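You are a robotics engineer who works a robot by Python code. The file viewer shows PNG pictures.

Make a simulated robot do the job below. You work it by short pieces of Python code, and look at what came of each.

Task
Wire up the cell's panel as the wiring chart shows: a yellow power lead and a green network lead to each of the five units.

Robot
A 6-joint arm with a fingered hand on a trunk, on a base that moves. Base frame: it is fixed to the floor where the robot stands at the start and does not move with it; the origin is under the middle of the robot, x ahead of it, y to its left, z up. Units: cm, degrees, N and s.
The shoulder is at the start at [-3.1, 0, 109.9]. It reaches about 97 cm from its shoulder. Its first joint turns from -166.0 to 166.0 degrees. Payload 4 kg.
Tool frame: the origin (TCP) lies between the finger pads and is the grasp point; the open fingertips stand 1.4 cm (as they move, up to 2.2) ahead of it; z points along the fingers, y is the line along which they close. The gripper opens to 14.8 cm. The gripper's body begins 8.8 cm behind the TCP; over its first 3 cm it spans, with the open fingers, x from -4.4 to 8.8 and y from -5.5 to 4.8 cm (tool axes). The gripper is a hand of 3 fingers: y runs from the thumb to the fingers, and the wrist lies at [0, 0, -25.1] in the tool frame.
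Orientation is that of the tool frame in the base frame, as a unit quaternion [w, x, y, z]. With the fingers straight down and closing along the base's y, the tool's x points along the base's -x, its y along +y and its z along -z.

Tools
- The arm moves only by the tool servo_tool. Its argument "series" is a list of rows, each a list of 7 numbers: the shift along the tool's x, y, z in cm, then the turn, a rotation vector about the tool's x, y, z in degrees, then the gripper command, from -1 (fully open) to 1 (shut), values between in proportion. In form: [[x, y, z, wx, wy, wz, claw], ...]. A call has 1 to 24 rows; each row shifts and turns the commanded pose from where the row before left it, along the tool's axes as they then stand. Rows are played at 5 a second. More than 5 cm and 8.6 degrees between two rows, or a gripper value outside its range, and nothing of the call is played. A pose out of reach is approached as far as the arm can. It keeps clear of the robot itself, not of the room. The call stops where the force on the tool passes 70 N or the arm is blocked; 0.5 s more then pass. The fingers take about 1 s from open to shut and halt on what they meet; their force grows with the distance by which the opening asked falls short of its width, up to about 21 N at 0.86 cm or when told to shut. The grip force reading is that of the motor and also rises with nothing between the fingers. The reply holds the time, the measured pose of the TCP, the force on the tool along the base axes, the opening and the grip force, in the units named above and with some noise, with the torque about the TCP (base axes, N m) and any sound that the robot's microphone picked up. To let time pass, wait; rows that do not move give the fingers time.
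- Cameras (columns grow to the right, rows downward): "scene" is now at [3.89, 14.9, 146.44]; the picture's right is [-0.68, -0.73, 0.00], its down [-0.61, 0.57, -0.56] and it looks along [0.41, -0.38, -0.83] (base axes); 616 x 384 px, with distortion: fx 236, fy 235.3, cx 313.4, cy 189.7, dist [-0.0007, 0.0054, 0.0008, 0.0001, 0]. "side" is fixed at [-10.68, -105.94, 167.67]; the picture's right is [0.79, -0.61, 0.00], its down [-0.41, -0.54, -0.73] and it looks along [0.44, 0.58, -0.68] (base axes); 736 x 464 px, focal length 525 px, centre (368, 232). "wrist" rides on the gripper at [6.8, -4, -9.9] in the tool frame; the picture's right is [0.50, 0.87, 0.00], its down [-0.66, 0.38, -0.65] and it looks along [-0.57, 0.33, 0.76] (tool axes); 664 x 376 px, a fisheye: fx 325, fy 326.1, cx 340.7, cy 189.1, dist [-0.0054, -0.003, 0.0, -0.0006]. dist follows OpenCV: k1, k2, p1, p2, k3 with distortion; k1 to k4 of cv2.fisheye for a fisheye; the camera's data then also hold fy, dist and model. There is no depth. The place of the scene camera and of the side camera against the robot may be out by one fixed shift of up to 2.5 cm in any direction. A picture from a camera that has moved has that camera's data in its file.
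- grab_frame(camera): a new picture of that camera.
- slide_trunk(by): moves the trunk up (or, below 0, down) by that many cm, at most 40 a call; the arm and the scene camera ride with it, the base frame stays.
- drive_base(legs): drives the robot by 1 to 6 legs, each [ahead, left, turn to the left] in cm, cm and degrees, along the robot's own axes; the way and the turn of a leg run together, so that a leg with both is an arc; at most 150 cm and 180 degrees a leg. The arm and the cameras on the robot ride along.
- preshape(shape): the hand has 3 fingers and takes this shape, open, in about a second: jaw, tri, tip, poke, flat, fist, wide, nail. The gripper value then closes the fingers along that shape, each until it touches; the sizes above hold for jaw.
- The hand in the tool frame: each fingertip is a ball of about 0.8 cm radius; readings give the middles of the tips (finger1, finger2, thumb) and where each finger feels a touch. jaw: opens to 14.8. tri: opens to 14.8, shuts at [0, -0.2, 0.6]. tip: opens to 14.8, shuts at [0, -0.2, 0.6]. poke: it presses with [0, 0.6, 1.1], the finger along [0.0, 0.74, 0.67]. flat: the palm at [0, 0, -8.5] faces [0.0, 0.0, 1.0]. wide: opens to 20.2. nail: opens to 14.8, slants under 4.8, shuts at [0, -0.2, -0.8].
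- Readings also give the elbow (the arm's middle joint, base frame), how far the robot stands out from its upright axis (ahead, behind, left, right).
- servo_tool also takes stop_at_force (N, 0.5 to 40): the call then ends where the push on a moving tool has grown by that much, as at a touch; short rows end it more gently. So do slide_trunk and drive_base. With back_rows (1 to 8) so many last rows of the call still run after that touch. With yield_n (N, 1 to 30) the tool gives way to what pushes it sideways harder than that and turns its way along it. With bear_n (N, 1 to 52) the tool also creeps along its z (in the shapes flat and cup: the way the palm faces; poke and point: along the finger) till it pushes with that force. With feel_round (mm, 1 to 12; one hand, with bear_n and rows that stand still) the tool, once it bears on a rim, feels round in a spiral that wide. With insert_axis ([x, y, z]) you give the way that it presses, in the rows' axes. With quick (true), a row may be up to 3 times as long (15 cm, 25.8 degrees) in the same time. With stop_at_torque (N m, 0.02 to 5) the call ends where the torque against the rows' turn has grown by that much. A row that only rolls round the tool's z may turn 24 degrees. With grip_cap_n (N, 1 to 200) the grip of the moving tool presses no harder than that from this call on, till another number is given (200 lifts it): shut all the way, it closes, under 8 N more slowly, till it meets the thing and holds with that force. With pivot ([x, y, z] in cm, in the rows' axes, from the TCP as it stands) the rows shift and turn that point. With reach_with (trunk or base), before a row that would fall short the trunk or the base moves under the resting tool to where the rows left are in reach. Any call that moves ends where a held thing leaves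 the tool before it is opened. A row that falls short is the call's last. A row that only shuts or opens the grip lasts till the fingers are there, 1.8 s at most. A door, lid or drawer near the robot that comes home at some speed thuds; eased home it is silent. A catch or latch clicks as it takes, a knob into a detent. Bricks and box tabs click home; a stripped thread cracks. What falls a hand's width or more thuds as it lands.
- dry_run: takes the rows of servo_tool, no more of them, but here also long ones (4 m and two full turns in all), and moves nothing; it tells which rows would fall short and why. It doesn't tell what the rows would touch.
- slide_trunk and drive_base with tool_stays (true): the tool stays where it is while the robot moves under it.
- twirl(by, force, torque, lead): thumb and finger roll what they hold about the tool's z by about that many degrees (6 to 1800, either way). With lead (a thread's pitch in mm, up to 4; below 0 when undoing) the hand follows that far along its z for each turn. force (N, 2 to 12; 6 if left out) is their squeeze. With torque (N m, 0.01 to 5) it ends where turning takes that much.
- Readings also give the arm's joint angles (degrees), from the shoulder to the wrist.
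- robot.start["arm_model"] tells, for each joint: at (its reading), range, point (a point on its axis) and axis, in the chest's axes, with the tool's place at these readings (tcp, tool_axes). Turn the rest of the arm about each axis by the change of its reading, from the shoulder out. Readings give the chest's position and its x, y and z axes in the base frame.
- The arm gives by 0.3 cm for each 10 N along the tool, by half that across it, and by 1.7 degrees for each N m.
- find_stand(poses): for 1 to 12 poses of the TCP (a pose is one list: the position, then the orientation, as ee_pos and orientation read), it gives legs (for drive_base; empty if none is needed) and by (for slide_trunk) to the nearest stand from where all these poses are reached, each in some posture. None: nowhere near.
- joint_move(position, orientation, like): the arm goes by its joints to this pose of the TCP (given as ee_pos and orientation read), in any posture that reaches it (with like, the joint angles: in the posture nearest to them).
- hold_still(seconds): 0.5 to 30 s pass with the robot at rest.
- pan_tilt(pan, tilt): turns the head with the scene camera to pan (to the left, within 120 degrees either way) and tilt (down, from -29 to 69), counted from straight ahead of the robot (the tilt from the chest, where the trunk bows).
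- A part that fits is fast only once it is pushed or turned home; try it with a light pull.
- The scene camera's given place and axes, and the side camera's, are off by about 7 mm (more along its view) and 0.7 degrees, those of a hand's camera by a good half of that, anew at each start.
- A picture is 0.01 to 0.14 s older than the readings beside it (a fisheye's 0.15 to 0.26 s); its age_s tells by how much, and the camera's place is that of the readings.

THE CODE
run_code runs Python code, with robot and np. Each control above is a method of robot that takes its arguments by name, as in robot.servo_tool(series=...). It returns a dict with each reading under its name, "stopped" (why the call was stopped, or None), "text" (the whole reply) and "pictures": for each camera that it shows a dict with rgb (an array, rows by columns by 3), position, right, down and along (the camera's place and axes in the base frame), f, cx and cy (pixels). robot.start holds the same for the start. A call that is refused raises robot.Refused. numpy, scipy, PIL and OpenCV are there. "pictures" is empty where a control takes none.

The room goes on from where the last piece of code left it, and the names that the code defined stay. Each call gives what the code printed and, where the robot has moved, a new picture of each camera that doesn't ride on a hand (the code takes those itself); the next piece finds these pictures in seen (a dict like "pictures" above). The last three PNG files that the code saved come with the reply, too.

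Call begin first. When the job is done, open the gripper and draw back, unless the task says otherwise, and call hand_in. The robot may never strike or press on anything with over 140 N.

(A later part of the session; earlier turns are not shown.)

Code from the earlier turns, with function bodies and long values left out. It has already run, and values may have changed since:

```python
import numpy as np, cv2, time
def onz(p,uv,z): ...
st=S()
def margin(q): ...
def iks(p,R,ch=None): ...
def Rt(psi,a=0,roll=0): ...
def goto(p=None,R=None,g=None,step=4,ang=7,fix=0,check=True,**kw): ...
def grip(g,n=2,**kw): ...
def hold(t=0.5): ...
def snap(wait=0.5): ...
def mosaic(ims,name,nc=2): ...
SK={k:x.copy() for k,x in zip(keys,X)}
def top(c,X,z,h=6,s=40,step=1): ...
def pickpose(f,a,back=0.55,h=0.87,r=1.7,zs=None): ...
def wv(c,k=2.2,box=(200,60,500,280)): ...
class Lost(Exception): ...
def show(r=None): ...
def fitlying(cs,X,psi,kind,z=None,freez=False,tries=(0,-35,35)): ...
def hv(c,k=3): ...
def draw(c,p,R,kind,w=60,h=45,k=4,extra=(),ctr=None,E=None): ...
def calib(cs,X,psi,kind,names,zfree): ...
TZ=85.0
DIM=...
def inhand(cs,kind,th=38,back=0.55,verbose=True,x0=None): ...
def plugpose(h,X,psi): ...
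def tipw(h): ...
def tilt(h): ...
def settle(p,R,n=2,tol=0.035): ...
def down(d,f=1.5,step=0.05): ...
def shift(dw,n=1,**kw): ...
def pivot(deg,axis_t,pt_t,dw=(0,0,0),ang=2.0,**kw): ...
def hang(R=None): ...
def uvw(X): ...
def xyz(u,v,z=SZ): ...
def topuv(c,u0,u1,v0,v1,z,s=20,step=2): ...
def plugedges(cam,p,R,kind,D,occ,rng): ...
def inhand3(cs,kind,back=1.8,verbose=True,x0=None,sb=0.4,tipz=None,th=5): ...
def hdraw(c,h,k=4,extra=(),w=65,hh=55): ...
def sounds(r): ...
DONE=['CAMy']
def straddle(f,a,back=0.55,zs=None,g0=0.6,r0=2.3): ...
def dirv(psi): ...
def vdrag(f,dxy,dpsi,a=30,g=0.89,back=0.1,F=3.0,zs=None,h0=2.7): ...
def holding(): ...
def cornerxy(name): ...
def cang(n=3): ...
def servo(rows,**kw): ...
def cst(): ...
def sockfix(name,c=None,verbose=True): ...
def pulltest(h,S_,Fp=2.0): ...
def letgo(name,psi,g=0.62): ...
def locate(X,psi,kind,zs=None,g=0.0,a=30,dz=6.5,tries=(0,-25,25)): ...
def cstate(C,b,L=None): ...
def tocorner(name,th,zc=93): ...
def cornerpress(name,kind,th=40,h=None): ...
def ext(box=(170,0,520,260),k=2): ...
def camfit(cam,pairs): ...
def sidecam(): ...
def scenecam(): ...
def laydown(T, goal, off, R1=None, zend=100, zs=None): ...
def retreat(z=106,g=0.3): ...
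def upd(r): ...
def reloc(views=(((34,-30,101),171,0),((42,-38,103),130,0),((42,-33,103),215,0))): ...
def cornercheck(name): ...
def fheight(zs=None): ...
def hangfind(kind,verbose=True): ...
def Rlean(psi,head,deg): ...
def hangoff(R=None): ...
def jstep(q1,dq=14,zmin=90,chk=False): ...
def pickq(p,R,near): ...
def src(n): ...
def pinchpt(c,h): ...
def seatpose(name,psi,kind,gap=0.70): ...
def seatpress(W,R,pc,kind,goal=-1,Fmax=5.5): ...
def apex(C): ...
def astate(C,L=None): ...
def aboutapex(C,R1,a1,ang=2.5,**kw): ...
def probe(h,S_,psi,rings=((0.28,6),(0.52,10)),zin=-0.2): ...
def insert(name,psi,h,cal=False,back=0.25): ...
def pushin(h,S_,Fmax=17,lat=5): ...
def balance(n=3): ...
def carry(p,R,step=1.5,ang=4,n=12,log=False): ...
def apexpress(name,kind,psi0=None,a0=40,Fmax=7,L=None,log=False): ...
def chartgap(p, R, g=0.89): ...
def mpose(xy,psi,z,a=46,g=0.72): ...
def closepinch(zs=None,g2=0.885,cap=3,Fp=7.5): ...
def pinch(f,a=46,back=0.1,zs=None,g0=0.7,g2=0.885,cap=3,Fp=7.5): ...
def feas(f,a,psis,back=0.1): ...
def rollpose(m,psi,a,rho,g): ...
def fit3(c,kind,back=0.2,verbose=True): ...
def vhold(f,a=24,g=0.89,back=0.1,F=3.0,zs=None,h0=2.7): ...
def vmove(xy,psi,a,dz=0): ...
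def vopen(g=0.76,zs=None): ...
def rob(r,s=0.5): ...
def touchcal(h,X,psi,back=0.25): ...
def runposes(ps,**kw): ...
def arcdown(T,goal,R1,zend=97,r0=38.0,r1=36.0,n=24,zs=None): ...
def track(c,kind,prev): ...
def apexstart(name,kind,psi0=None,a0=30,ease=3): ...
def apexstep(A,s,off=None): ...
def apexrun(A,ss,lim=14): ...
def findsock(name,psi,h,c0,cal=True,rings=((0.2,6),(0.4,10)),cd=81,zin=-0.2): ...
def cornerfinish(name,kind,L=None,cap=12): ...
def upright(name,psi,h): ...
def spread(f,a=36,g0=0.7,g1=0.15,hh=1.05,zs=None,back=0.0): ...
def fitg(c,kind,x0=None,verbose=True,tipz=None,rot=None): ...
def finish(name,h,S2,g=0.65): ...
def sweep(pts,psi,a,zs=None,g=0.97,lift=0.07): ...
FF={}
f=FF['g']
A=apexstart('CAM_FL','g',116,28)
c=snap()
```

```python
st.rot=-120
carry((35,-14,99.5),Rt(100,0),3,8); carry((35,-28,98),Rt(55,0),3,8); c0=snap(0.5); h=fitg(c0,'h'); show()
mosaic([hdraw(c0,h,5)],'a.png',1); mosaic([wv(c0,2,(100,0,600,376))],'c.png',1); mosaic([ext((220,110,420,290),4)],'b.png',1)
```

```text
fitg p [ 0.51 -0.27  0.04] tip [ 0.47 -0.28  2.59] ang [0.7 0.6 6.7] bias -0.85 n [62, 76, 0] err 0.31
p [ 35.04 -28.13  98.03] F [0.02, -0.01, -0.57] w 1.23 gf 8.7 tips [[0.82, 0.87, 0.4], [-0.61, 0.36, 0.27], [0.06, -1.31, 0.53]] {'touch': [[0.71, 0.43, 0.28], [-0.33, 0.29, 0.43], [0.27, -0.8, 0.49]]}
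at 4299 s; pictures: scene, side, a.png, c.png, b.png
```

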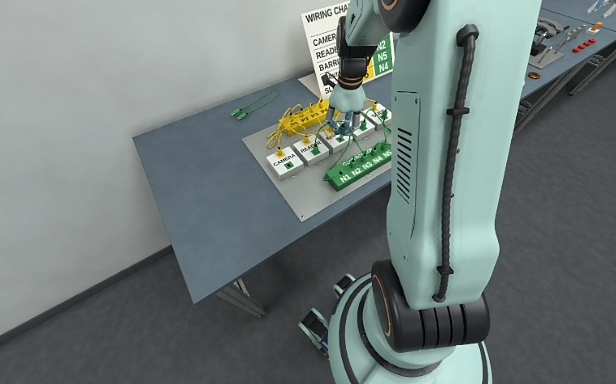

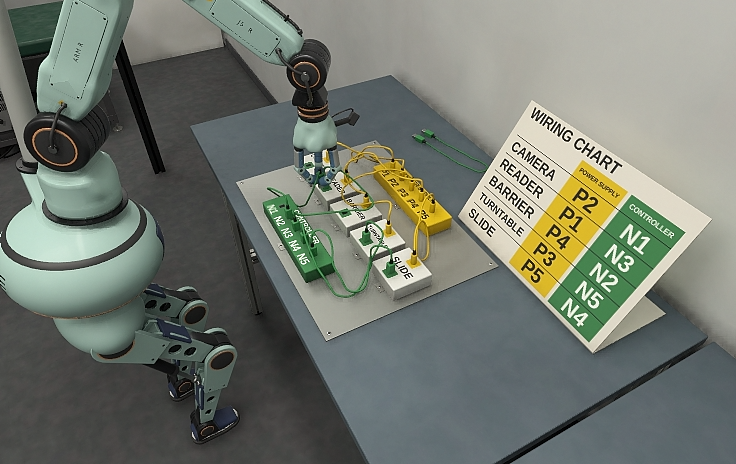

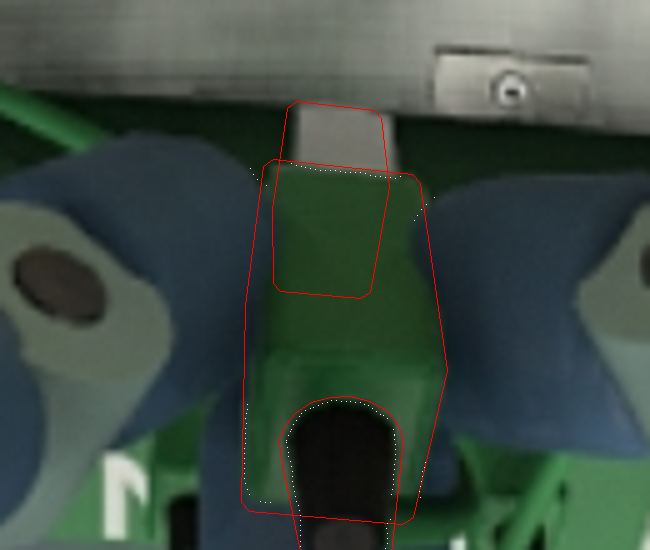

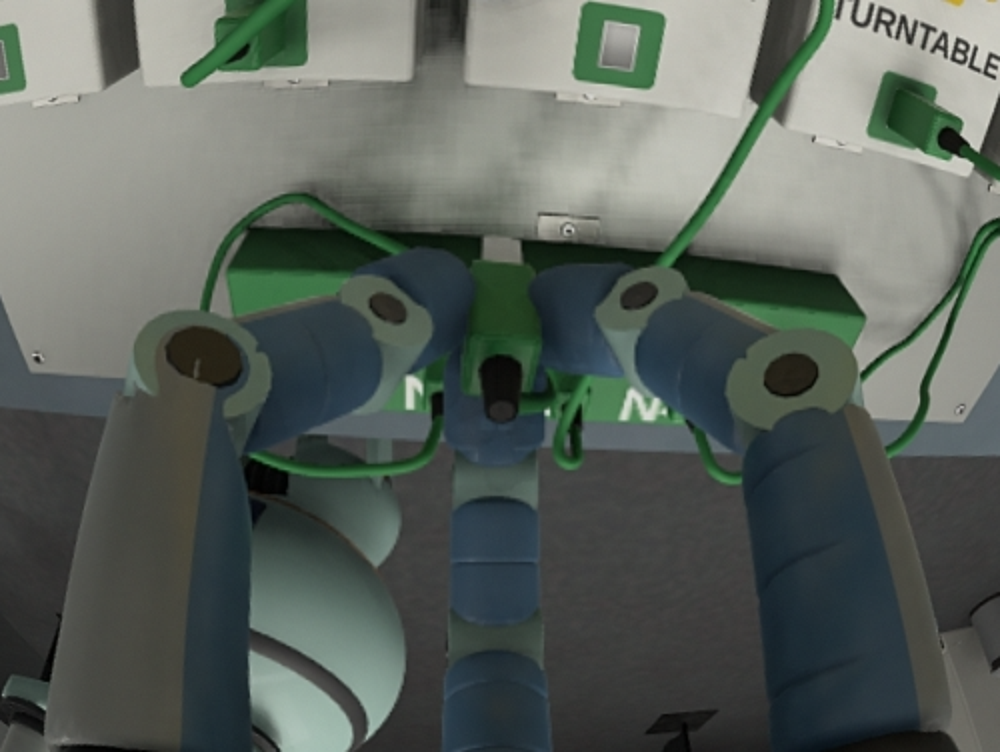

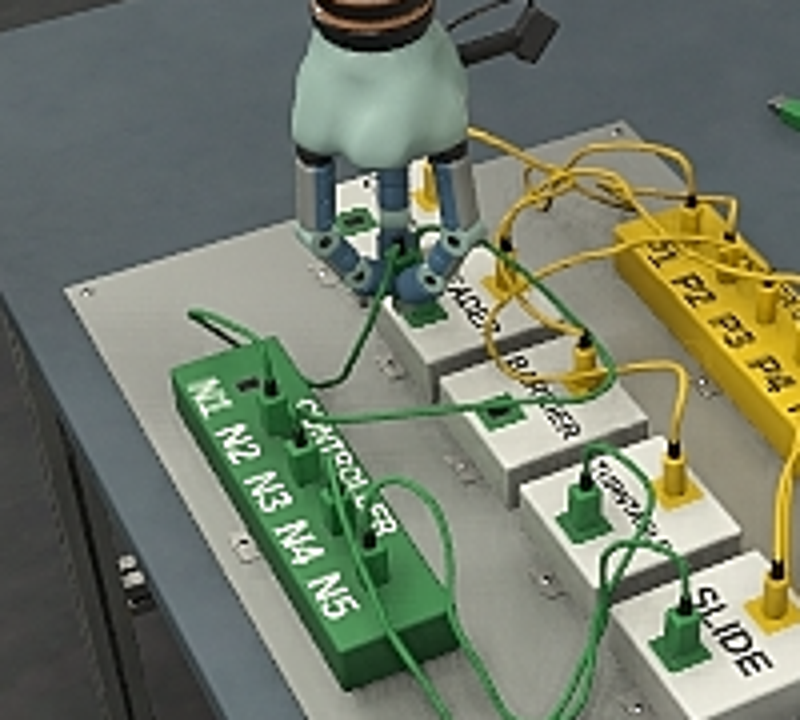

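```python
h=fitg(c0,'h',h['x0'],tipz=(np.array([0,0,1.]),2.9))
X=SK['BARg']+dirv(261)*1.3; p,R=plugpose(h,X+dirv(171)*2+[0,0,1.8],171); carry(p,R,1.5,4); p,R=plugpose(h,X+[0,0,0.7],171); goto(p,R,step=0.8); c0=snap()
down(1.4,1.5,0.07); hold(); F=st.r['mean force'][2]; print('touch dz %.2f F %.1f'%(tipw(h)[2]-X[2],F)); n=st.R.T@np.array([0,0,-1.]); dd=st.p[2]-X[2]+0.025*max(F,0); shift([0,0,0.6],2)
c0=snap(); h=fitg(c0,'h',h['x0'],tipz=(n,dd)); S2=SK['BARg'].copy()
p,R=plugpose(h,S2+[0,0,0.35],171); goto(p,R,step=0.5); settle(p,R,1,0.05); c1=snap()
down(0.9,3.0,0.08); hold(); print(tipw(h)-S2); show(); c=snap(); mosaic([hdraw(x,h,4,[S2]) for x in (c0,c1,c)],'a.png',3); mosaic([wv(c,2,(100,0,600,376))],'c.png',1)
```

```text
fitg p [ 0.33 -0.18  0.34] tip [ 0.34 -0.25  2.89] ang [-1.   1.4  6.5] bias -0.63 n [68, 78, 0] err 0.28
touch dz 0.04 F 1.3
fitg p [ 0.32 -0.15  0.4 ] tip [ 0.35 -0.24  2.95] ang [-1.4  1.7  6.5] bias -0.56 n [75, 71, 0] err 0.34
[-0.08  0.06 -0.36]
p [ 38.23 -31.98  91.41] F [0.82, 0.73, -0.05] w 1.1 gf 8.2 tips [[0.84, 0.87, 0.53], [-0.61, 0.36, 0.27], [0.06, -1.31, 0.53]] {'touch': [[0.66, 0.37, 0.53], [-0.27, 0.3, 0.43], [0.25, -0.84, 0.64]]}
at 4314 s; pictures: scene, side, a.png, c.png
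```

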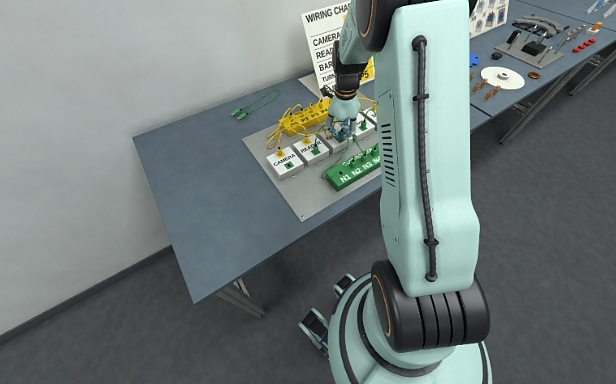

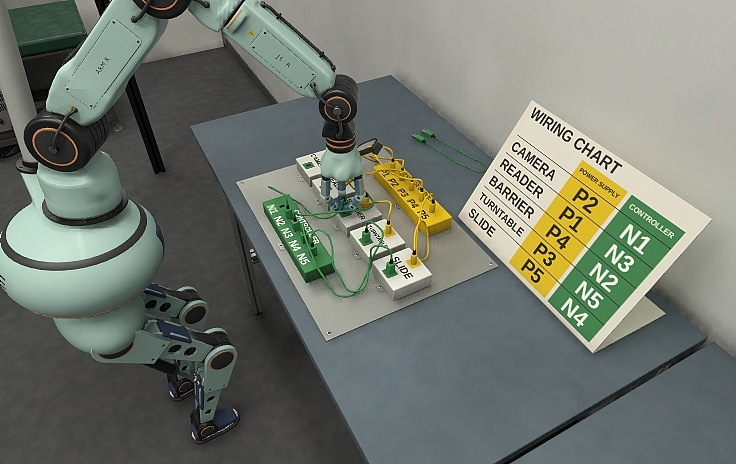

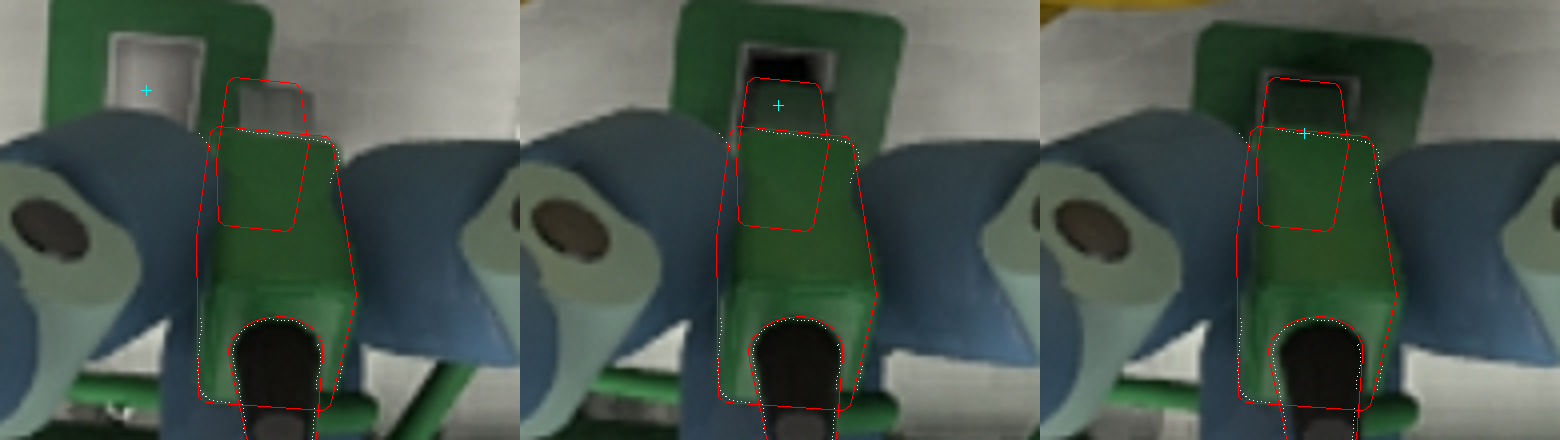

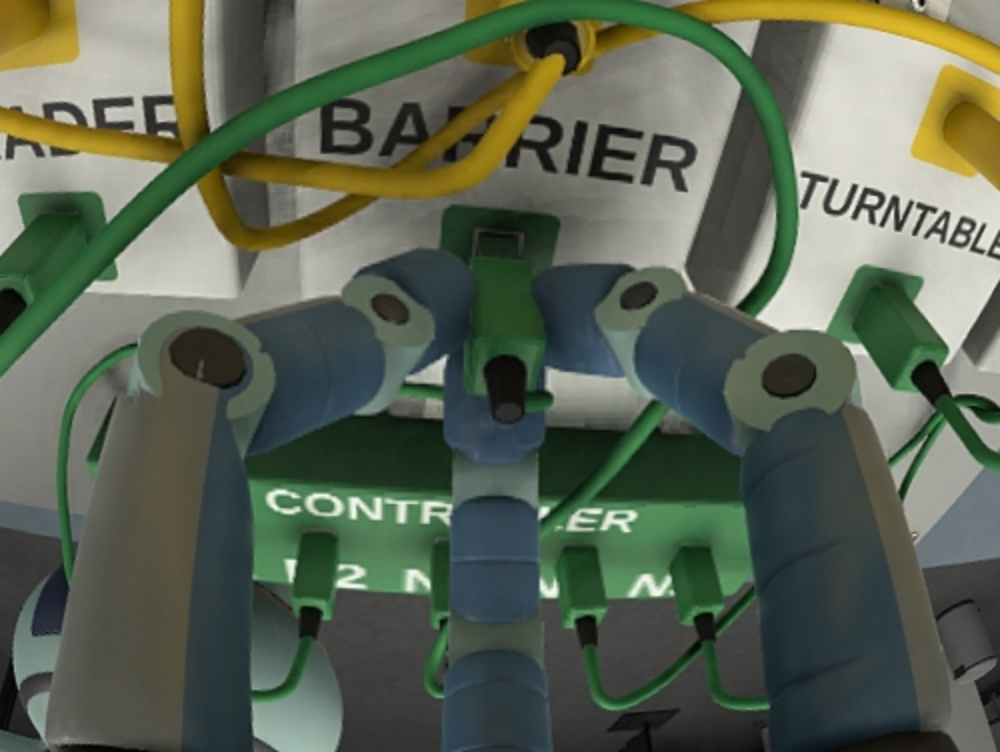

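```python
finish('BARg',h,S2,0.68); print(DONE)
```

```text
first contact [-0.1   0.03 -0.36] [0.13, 0.72, 0.33]
[(-0.41, 2.4), (-0.4, 2.5), (-0.5, 3.6), (-0.64, 3.0), (-0.74, 3.4), (-0.74, 4.5), (-0.79, 5.0), (-0.88, 6.5)] F [-0.42, 0.53, 6.54] []
first contact [-0.14  0.1  -0.88] [-0.8, 1.23, 5.69]
heard snap
[(-0.92, 7.2), (-0.97, 9.4), (-1.07, 9.5), (-1.11, 11.9), (-1.21, 13.5), (-1.16, 14.0), (-1.39, 14.7), (-1.39, 14.3), (-1.62, 12.0)] F [-1.8, 2.38, 12.02] ['snap']
p [ 38.1  -31.96  90.18] F [-0.5, 1.01, 11.71] w 1.0 gf 20.7 tips [[0.54, 0.99, 0.33], [-0.39, 0.37, 0.21], [0.0, -1.09, 0.53]] {'touch': [[0.38, 0.58, 0.5], [-0.04, 0.5, 0.77], [0.21, -0.64, 0.51]]} 
pull [-0.14, 0.96, -3.28] rise 0.23
True
retreat [ 38.13 -31.88 106.14] [0.21, -0.19, -0.36]
['CAMy', 'P2', 'REAy', 'P1', 'P4', 'BARy', 'P3', 'TURy', 'P5', 'SLIy', 'N4', 'SLIg', 'N5', 'TURg', 'N3', 'REAg', 'N2', 'BARg']
at 4351 s; pictures: scene, side, b.png, a.png
```

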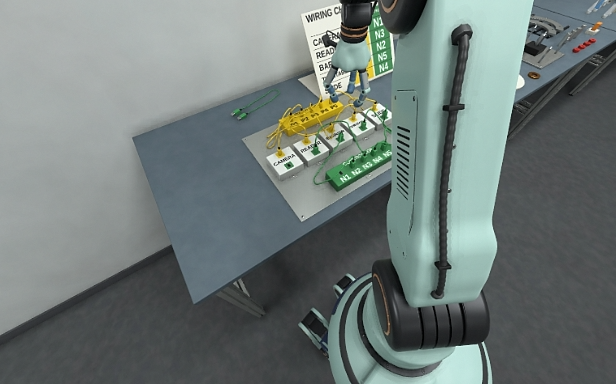

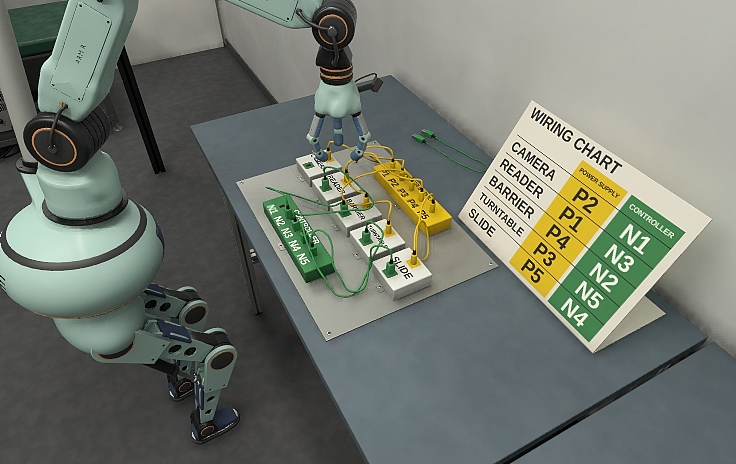

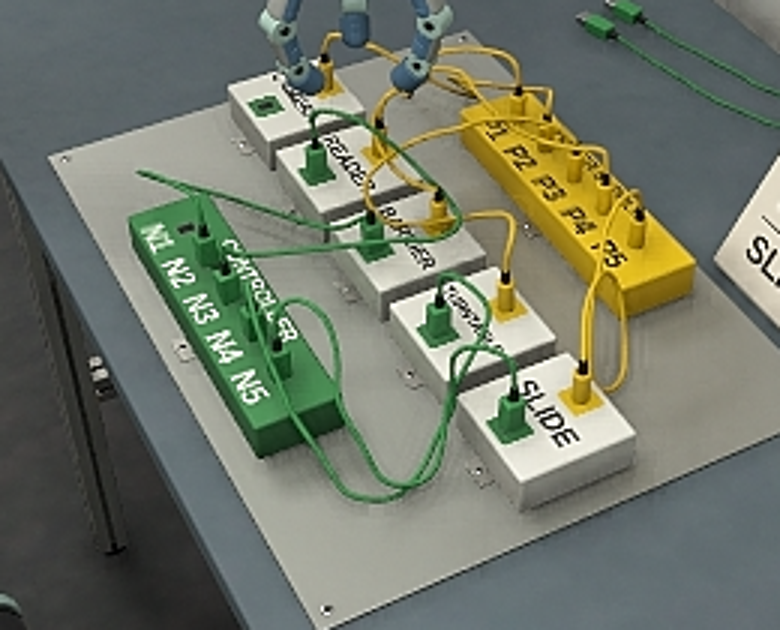

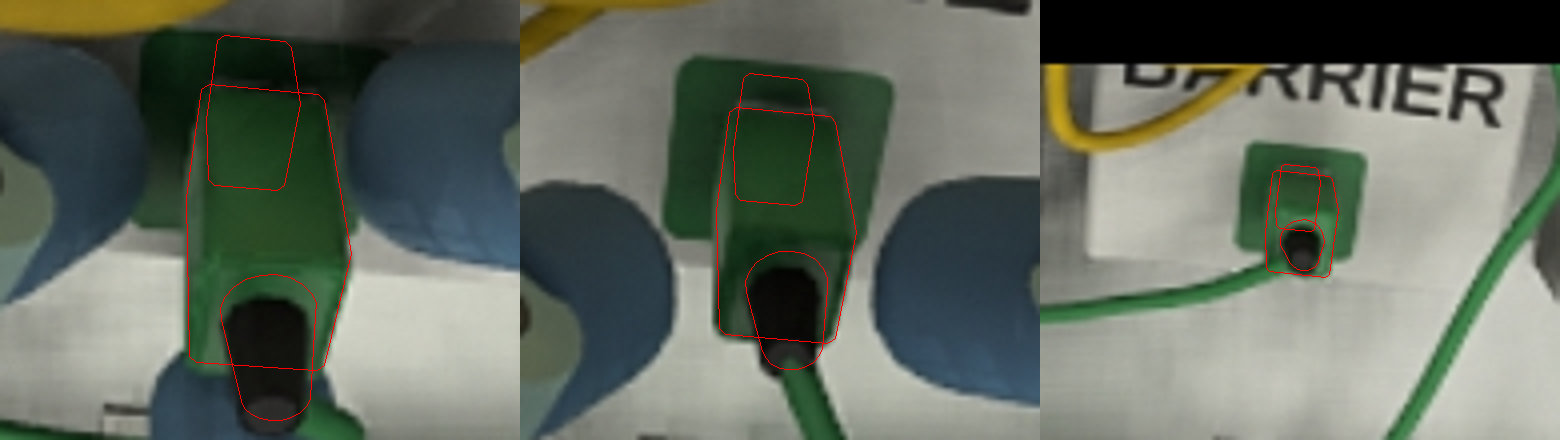

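```python
goto((44,-10,108),Rt(150,0),g=0.3); goto((48,0,107),Rt(240,0)); goto((56,-3,105),Rt(310,20)); goto((74,-15,100),Rt(312,40),g=0.0); goto((75.1,-16.6,TZ+7),Rt(312,42),g=0.0)
c=snap(); f=fitlying(c,(75.1,-16.6),93,'g'); print(f['x'],f['err'],st.q); mosaic([top(c,(76,-17),TZ+0.7,7,45)],'a.png',1); mosaic([c['rgb']],'b.png',1)
for ps_ in (296,300,304,308):
    f2=dict(f); f2['psi']=ps_; p,R=pickpose(f2,46,0.0,r=2.4); Q=iks(p,R); print(ps_,[(np.round(q),round(margin(q))) for q in Q[:1]])
```

```text
[ 75.   -16.5   95.89  85.61   0.    -0.  ] 0.15058057970129934 [   3.5   55.5    0.    52.1  -45.3   39.8 -105.9]
296 [(array([  0.,  71.,   0.,  29., -49.,  58., -94.]), 27)]
300 [(array([  1.,  67.,   0.,  38., -52.,  51., -92.]), 36)]
304 [(array([  1.,  64.,   0.,  45., -54.,  46., -92.]), 43)]
308 [(array([  2.,  62.,   0.,  50., -56.,  41., -92.]), 48)]
at 4363 s; pictures: scene, side, a.png, b.png
```

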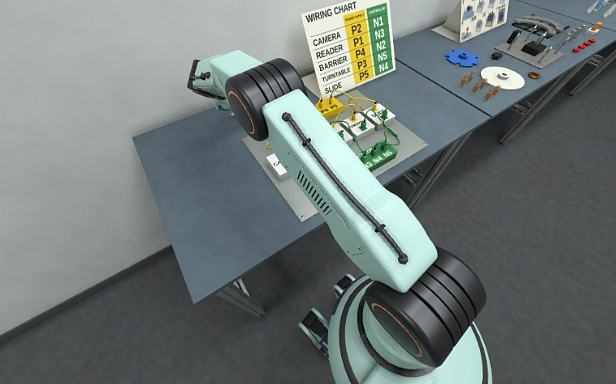

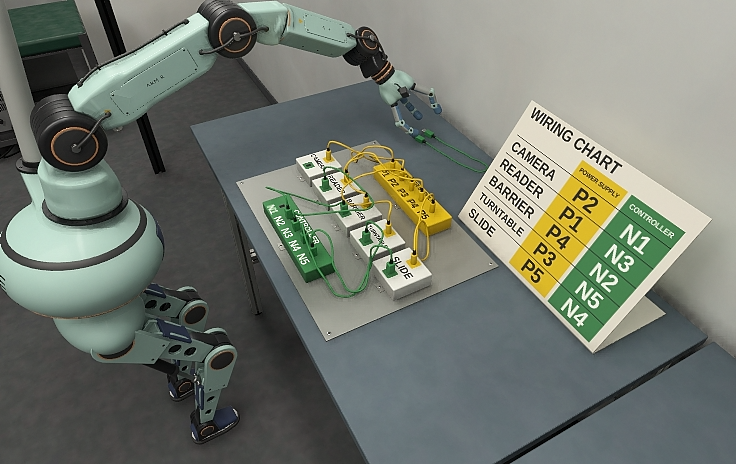

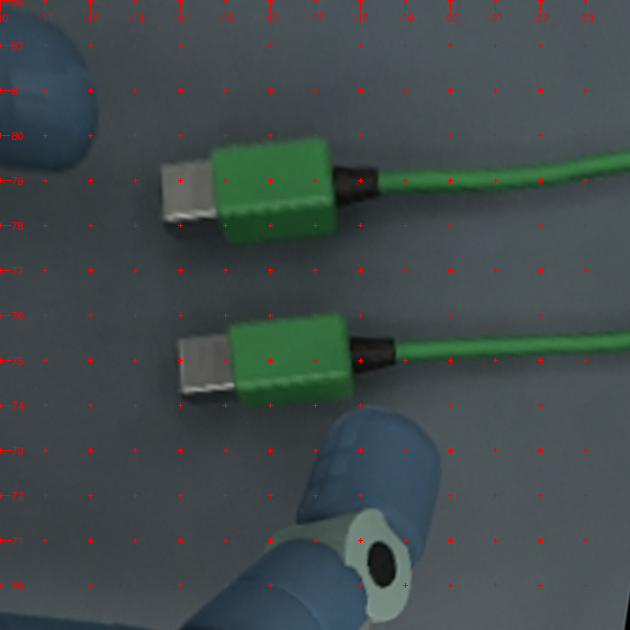

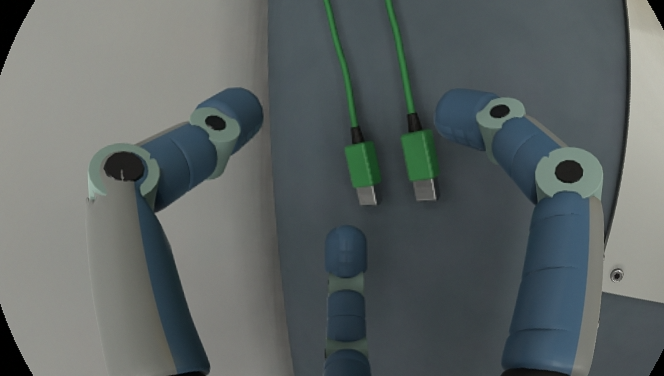

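```python
f2=dict(f); f2['psi']=297.5; f3,p,R=feas(f2,46,[297.5],0.0)
c=pinch(f2,46,back=0.0,g0=0.64,g2=0.85,cap=4,Fp=2.5); mosaic([hv(c,4)],'a.png',1); print(st.q)
```

```text
297.5 [33.  3.] [32.  1.] [  0.  69.   0.  34. -51.  55. -92.]
touch dz -0.19 0 [[1.51, 1.29, 1.51], [-1.55, 1.36, 1.48], None]
pressed 1 height 0.70 [-1.29, 0.49, 4.16]
closed, height 0.89
p [ 75.2  -16.72  86.62] F [0.26, -0.13, 0.29] w 1.98 gf 3.9 tips [[1.4, 0.6, 0.4], [-1.39, 0.66, 0.42], [0.06, -1.6, 0.52]] {'touch': [[0.82, 0.65, 0.53], [-0.86, 0.71, 0.42], None]} 
p [ 75.22 -16.72  88.14] F [-0.07, -0.49, -0.27] w 1.98 gf 4.3 tips [[1.4, 0.6, 0.4], [-1.39, 0.66, 0.42], [0.06, -1.6, 0.52]] {'touch': [[0.82, 0.61, 0.43], [-0.78, 0.74, 0.4], None]} 
[  0.5  68.2   0.   34.1 -49.9  55.2 -93.9]
at 4381 s; pictures: scene, side, a.png
```

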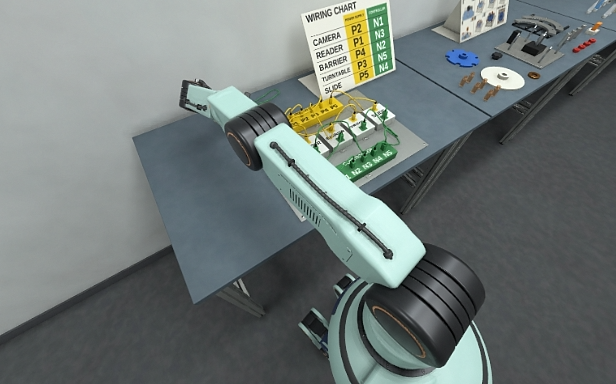

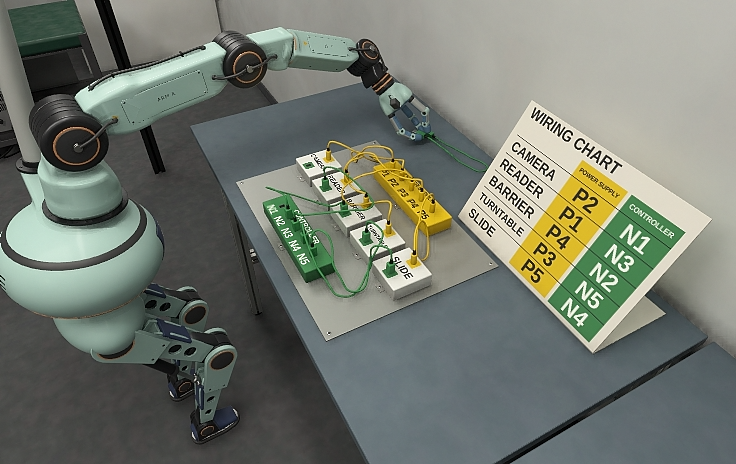

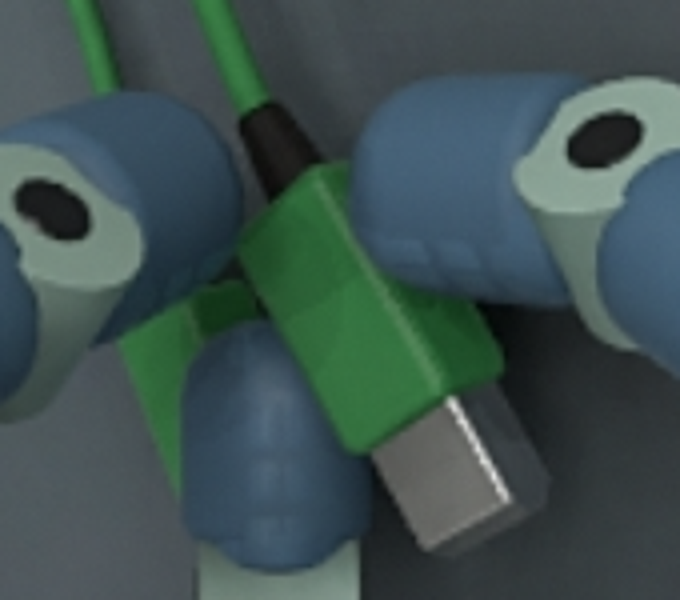

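```python
carry((72,-4,88.0),Rt(292,46),1.0,3); E=[ext((290,60,510,240),2)]; carry((66,7,88.0),Rt(295,46),1.0,3); E.append(ext((290,60,510,240),2))
carry((56,11,88.0),Rt(312,46),1.0,3); E.append(ext((290,60,510,240),2)); carry((47,11.5,88.0),Rt(322,46),1.0,3); show(); print(st.q)
mosaic(E,'b.png',3); c=snap(); mosaic([c['rgb']],'a.png',1)
```

```text
p [46.94 11.58 88.07] F [-0.9, -0.7, -0.3] w 1.98 gf 3.4 tips [[1.4, 0.6, 0.4], [-1.39, 0.66, 0.42], [0.06, -1.6, 0.52]] {'touch': [[0.85, 0.65, 0.5], [-0.82, 0.64, 0.35], None]} 
[-31.6  32.2   0.  118.4 -89.9  46.4 -31. ]
at 4396 s; pictures: scene, side, b.png, a.png
```

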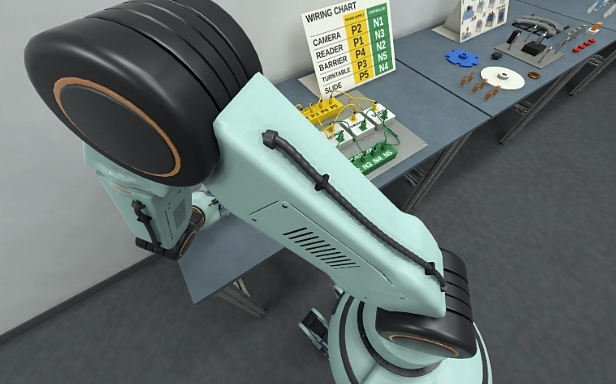

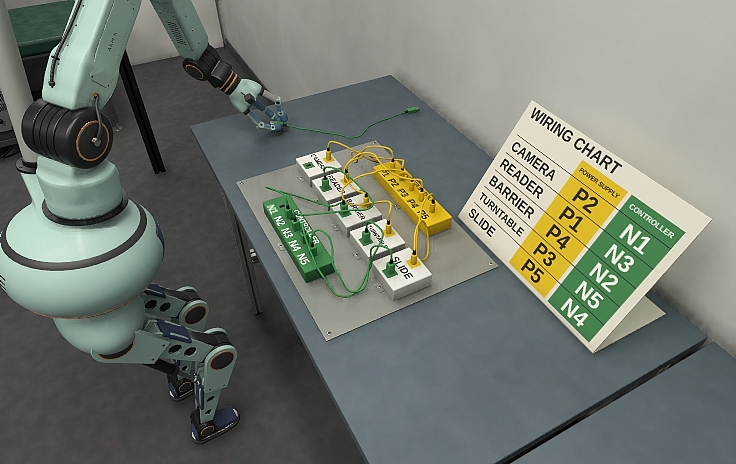

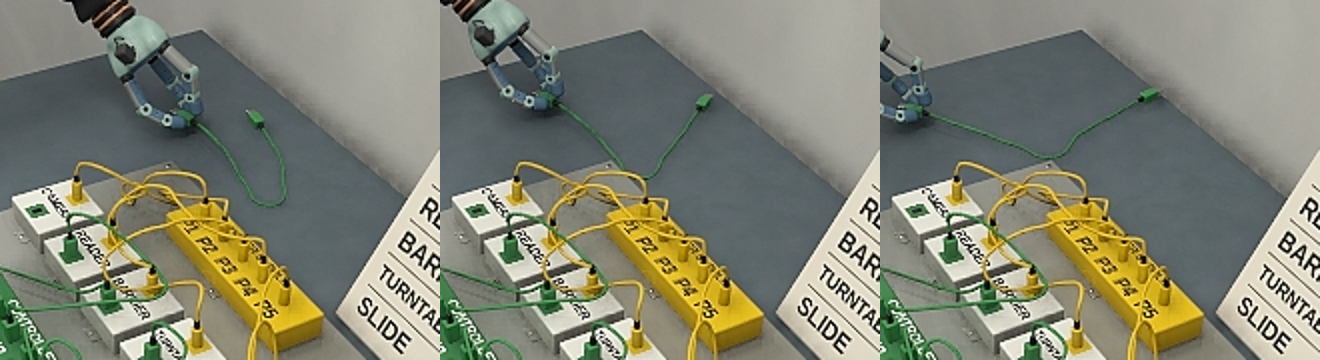

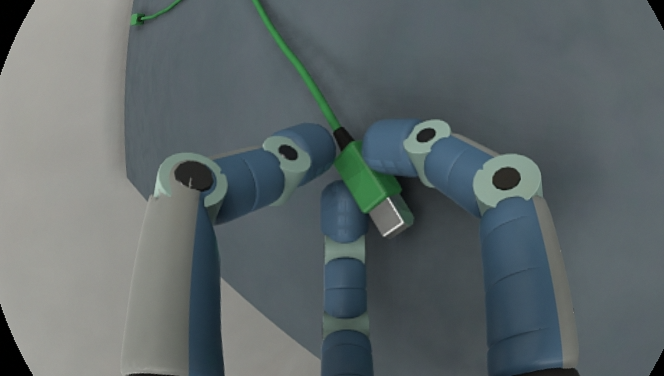

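```python
carry((40,10,88.0),Rt(322,46),1.0,3); e=ext((250,60,470,240),3)
down(1.9,2.0,0.1); hold(); print(fheight(),st.r['mean force']); grip(0.75,2); grip(0.62,2); shift([0,0,4],3); c=snap(); X=onz(c,(365,175),TZ+0.6)[0]
goto(st.p+[3,-2,12],Rt(300,20),g=0.0); goto((42,6,104),Rt(200,0)); goto((40,10,99),Rt(135,30)); goto((40,10,TZ+6.5),Rt(135,30),g=0.0); c=snap(); FF={}
for k in 'gh':
    FF[k]=f=fitlying(c,(40,10),135,k,z=TZ+DIM[k]['h']/2); print(k,f['x'],f['err'],f['e90'])
mosaic([top(c,(40,10),TZ+0.7,6,50)],'a.png',1); mosaic([e],'b.png',1)
```

```text
0.7441711197877936 [0.12, -0.34, 0.51]
g [ 40.11  10.03 145.12  85.61   0.     0.  ] 0.12858830032784496 0.4682180835157539
h [ 40.16  10.06 144.56  85.73  -0.    -0.  ] 1.0868947422478334 1.3053390949825463
at 4417 s; pictures: scene, side, a.png, b.png
```

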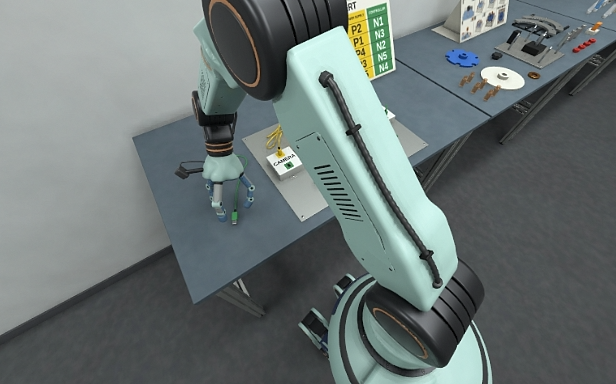

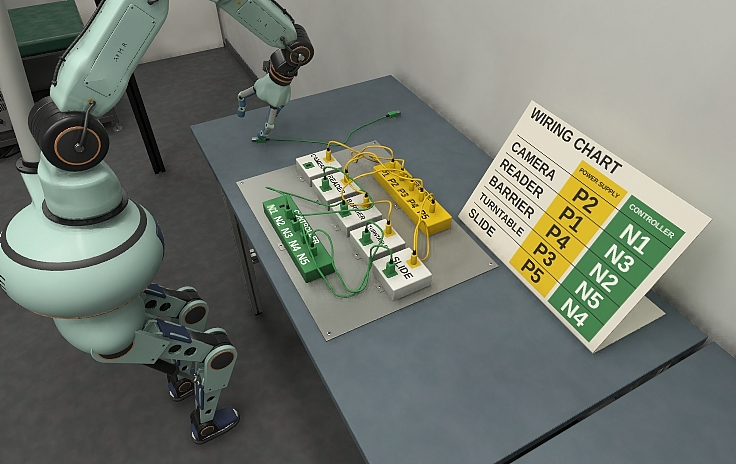

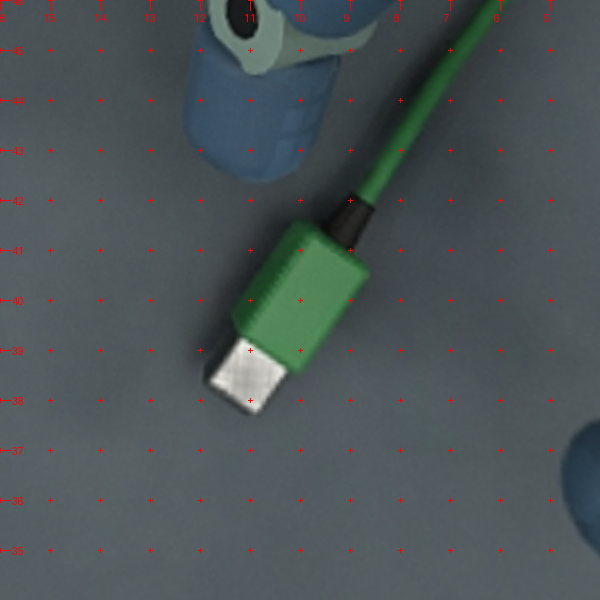

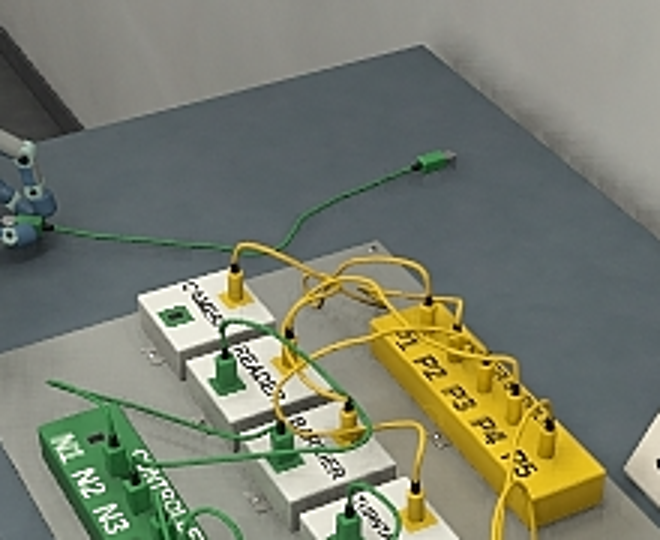

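```python
f=FF['g']; f2,p,R=feas(f,46,[f['psi']])
c=pinch(f,46,back=0.05,g0=0.66,g2=0.855,cap=4,Fp=3)
hh=inhand(c,'g',45,0.1); st.th=46
carry(st.p+[-1.5,-3.0,5.2],Rt(150,40),0.8,3,12,'g'); carry((36.5,-4.5,93.5),Rt(145,28),0.8,3,12,'g')
A=apexstart('CAM_FL','g',132,25); print(A['t']['th'],A['t']['roll']); mosaic([wv(snap(),1.6,(100,0,664,376))],'a.png',1)
A['W'][2:,3]=[0.45,0.3,0.2,0.1]
ok=apexrun(A,[0.6,1.0,1.25,1.5,1.75,2.0,2.25,2.5,2.75,3.0,3.33,3.67,4.0,4.33],lim=13)
```

```text
145.11851478685526 [30.  2.] [30.  1.] [ 0. 47.  0. 83. 24. 83. 22.]
touch dz -0.19 0 [[1.38, 1.26, 1.48], [-1.38, 1.25, 1.53], None]
pressed 1 height 0.69 [-0.01, 0.18, 4.14]
closed, height 0.77
p [40.03 10.17 86.64] F [-0.04, 0.12, -0.37] w 1.94 gf 3.6 tips [[1.45, 0.74, 0.5], [-1.37, 0.68, 0.53], [0.05, -1.4, 0.33]] {'touch': [[0.74, 0.72, 0.44], [-0.81, 0.71, 0.46], None]} 
p [40.01 10.19 87.98] F [0.17, 0.2, 0.07] w 1.94 gf 4.2 tips [[1.45, 0.74, 0.5], [-1.37, 0.68, 0.53], [0.05, -1.4, 0.33]] {'touch': [[0.76, 0.66, 0.52], [-0.81, 0.72, 0.46], None]} 
inhand tip [ 0.03 -1.02  2.43] ang [44.7  0.1  0.8] fing [ 0.01 -0.12 -0.04] n [85, 27, 11] err 0.21
 at [38.4  7.1 93.3] th 51 yaw 2 off 0.20 back 0.06 w 1.94 gf 4.2
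 at [36.9 -2.1 93.4] th 55 yaw -1 off 0.23 back 0.01 w 1.94 gf 3.7
 at [36.5 -4.4 93.4] th 56 yaw -1 off 0.22 back 0.01 w 1.94 gf 4.3
inhand tip [-0.08 -1.37  2.08] ang [56.3 -1.5  0.8] fing [ 0.   -0.25 -0.06] n [91, 38, 9] err 0.26
56.304447633488586 1.2002485743736095
s 0.60 off 0.00 th 56 roll 1.2 yaw -1.8 l [ 0.   -0.25 -0.07] n 139 e 0.24 F [ 0.1 -0.3  0. ] [1, 1, 0] 2.06
s 1.00 off 0.03 th 57 roll 1.3 yaw -1.8 l [ 0.   -0.21 -0.09] n 138 e 0.21 F [ 0.1 -0.6 -0.5] [1, 1, 0] 2.07
s 1.25 off 0.05 th 55 roll 3.1 yaw -2.2 l [ 0.04 -0.14 -0.09] n 153 e 0.25 F [ 0.1 -0.8 -1.2] [1, 1, 0] 2.07
s 1.50 off 0.13 th 49 roll 3.1 yaw -2.2 l [ 0.08 -0.03 -0.11] n 176 e 0.32 F [-0.  -0.8 -0.5] [1, 1, 0] 2.07
s 1.75 off 0.14 th 48 roll 1.9 yaw -2.9 l [ 0.09  0.13 -0.18] n 178 e 0.37 F [ 0.4 -1.3 -0.5] [1, 1, 0] 2.06
s 2.00 off 0.11 th 43 roll -2.2 yaw -3.6 l [ 0.09  0.23 -0.19] n 181 e 0.41 F [ 0.2 -1.3 -0.7] [1, 1, 0] 2.06
s 2.25 off -0.04 th 38 roll -4.3 yaw -3.6 l [ 0.08  0.33 -0.13] n 182 e 0.38 F [-0.3 -1.1 -0.8] [1, 1, 0] 2.06
s 2.50 off -0.10 th 39 roll -2.1 yaw -3.0 l [ 0.05  0.27 -0.24] n 181 e 0.36 F [-0.5 -0.6 -0.4] [1, 1, 0] 2.06
s 2.75 off -0.03 th 36 roll -1.8 yaw -3.1 l [ 0.05  0.38 -0.34] n 187 e 0.32 F [-0.2 -0.6 -0.3] [1, 1, 1] 2.06
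s 3.00 off -0.05 th 32 roll -2.1 yaw -4.2 l [ 0.06  0.4  -0.23] n 177 e 0.32 F [ 0.2 -1.6 -0.6] [1, 1, 1] 2.06
s 3.33 off -0.08 th 30 roll -0.1 yaw -4.1 l [ 0.04  0.47 -0.29] n 181 e 0.31 F [ 0.1 -1.2 -0.5] [1, 1, 1] 2.07
s 3.67 off -0.01 th 27 roll -0.4 yaw -5.3 l [ 0.05  0.52 -0.3 ] n 181 e 0.40 F [ 0.6 -0.6 -0.4] [1, 1, 1] 2.14
s 4.00 off -0.04 th 28 roll 0.5 yaw -4.4 l [ 0.04  0.48 -0.17] n 176 e 0.39 F [-0.1 -0.7 -0.4] [1, 1, 1] 2.06
s 4.33 off -0.00 th 23 roll 1.9 yaw -7.0 l [ 0.04  0.52 -0.29] n 171 e 0.42 F [ 0.1 -1.8  0.3] [1, 1, 1] 1.96
at 4485 s; pictures: scene, side, a.png, b.png
```

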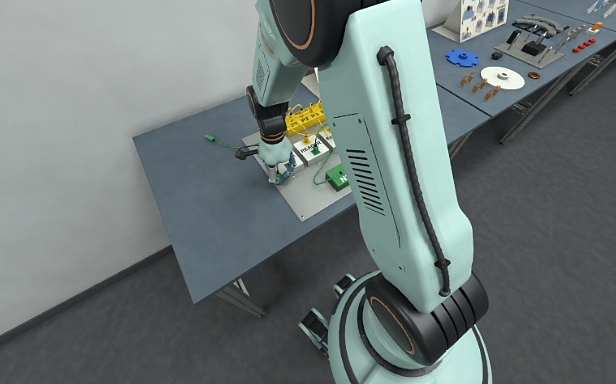

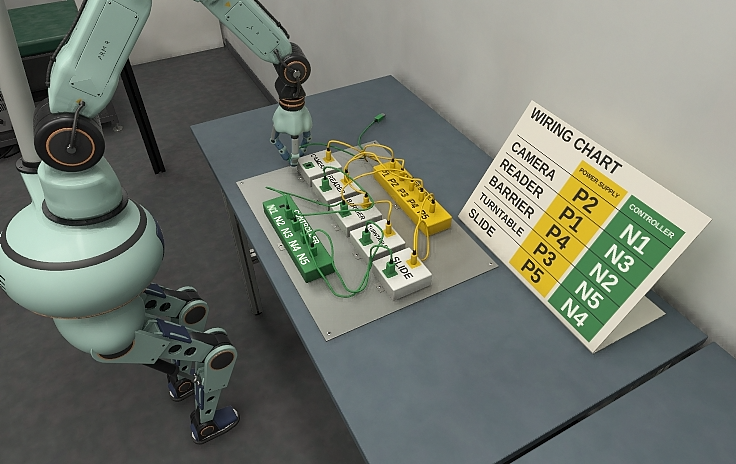

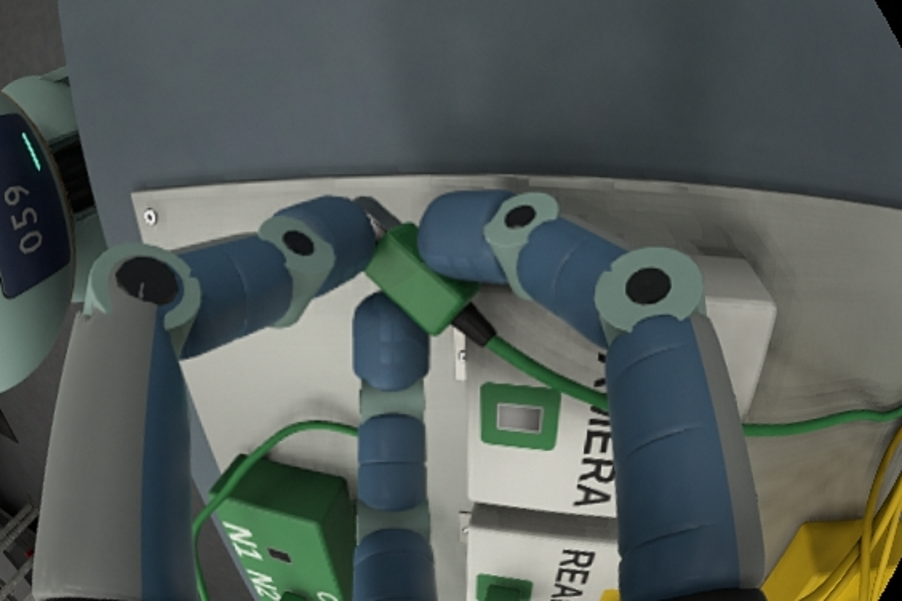

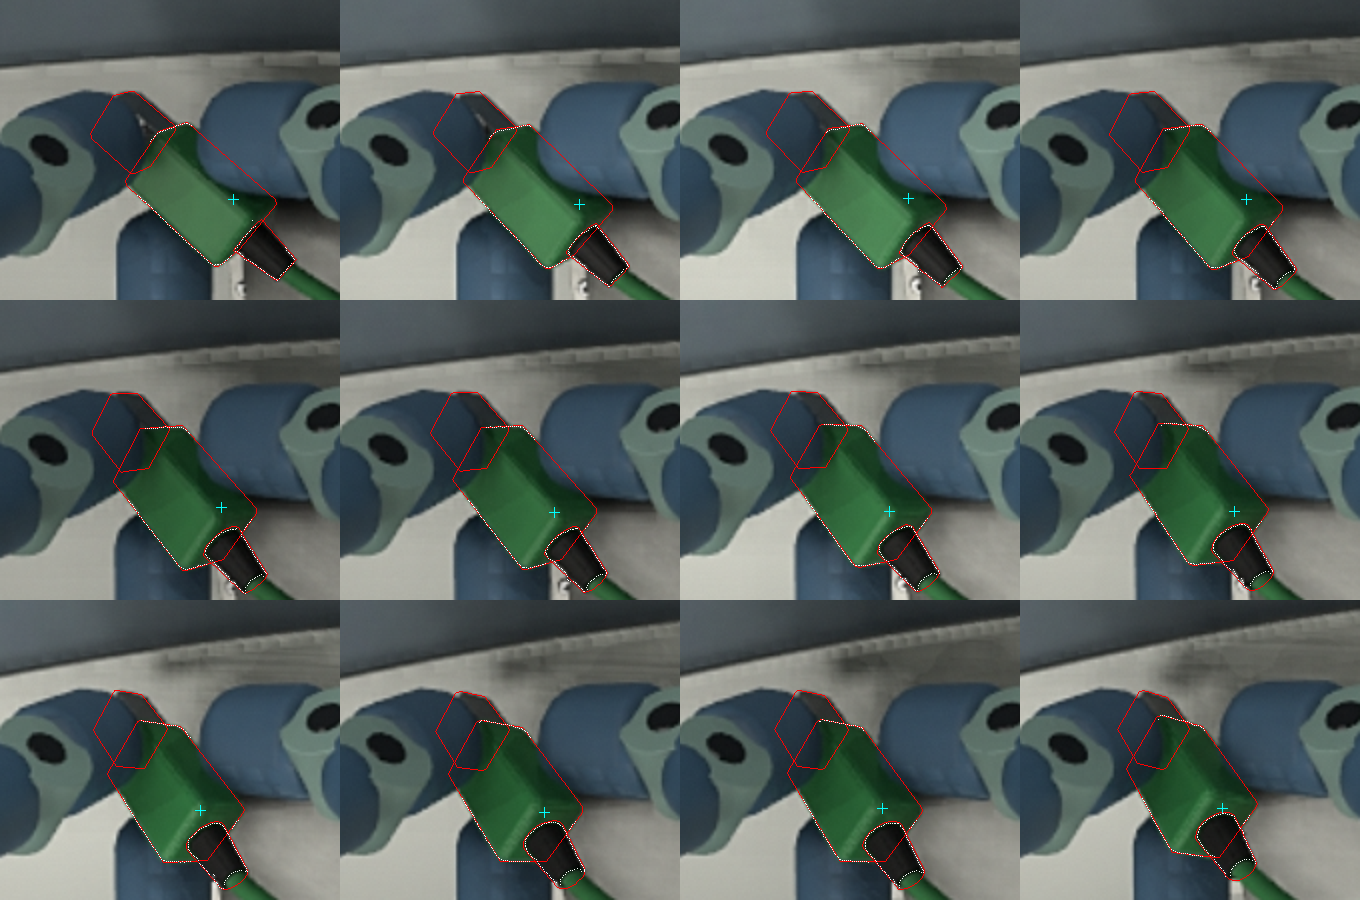

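```python
W=A['W']; cur=[np.interp(4.33,np.arange(len(W)),W[:,i]) for i in range(4)]; A['W']=np.array([cur,(0,0,0.67,-0.33)]); print(cur)
ok=apexrun(A,[0.33,0.67,1.0],lim=13); show()
```

```text
[np.float64(0.1876), np.float64(0.1139), np.float64(0.6608999999999999), np.float64(0.167)]
s 0.33 off 0.05 th 18 roll 3.8 yaw -9.9 l [ 0.06  0.64 -0.21] n 171 e 0.43 F [ 0.6 -1.5  0. ] [1, 1, 1] 1.96
s 0.67 off 0.14 th 13 roll 3.1 yaw -8.7 l [ 0.06  0.72 -0.13] n 171 e 0.52 F [ 0.1 -0.8  0.2] [1, 1, 1] 1.95
s 1.00 off 0.12 th 8 roll 4.2 yaw -7.9 l [ 0.03  0.71 -0.03] n 162 e 0.50 F [-0.  -1.2  0.4] [1, 1, 1] 2.01
p [40.42 -7.04 88.36] F [-0.73, 0.94, -0.45] w 2.01 gf 3.5 tips [[1.26, 0.52, 0.52], [-1.48, 0.58, 0.53], [-0.03, -1.63, 0.46]] {'touch': [[0.73, 0.53, 0.4], [-0.85, 0.31, 0.56], [-0.11, -0.87, 0.62]]}
at 4489 s; pictures: scene, side, b.png
```

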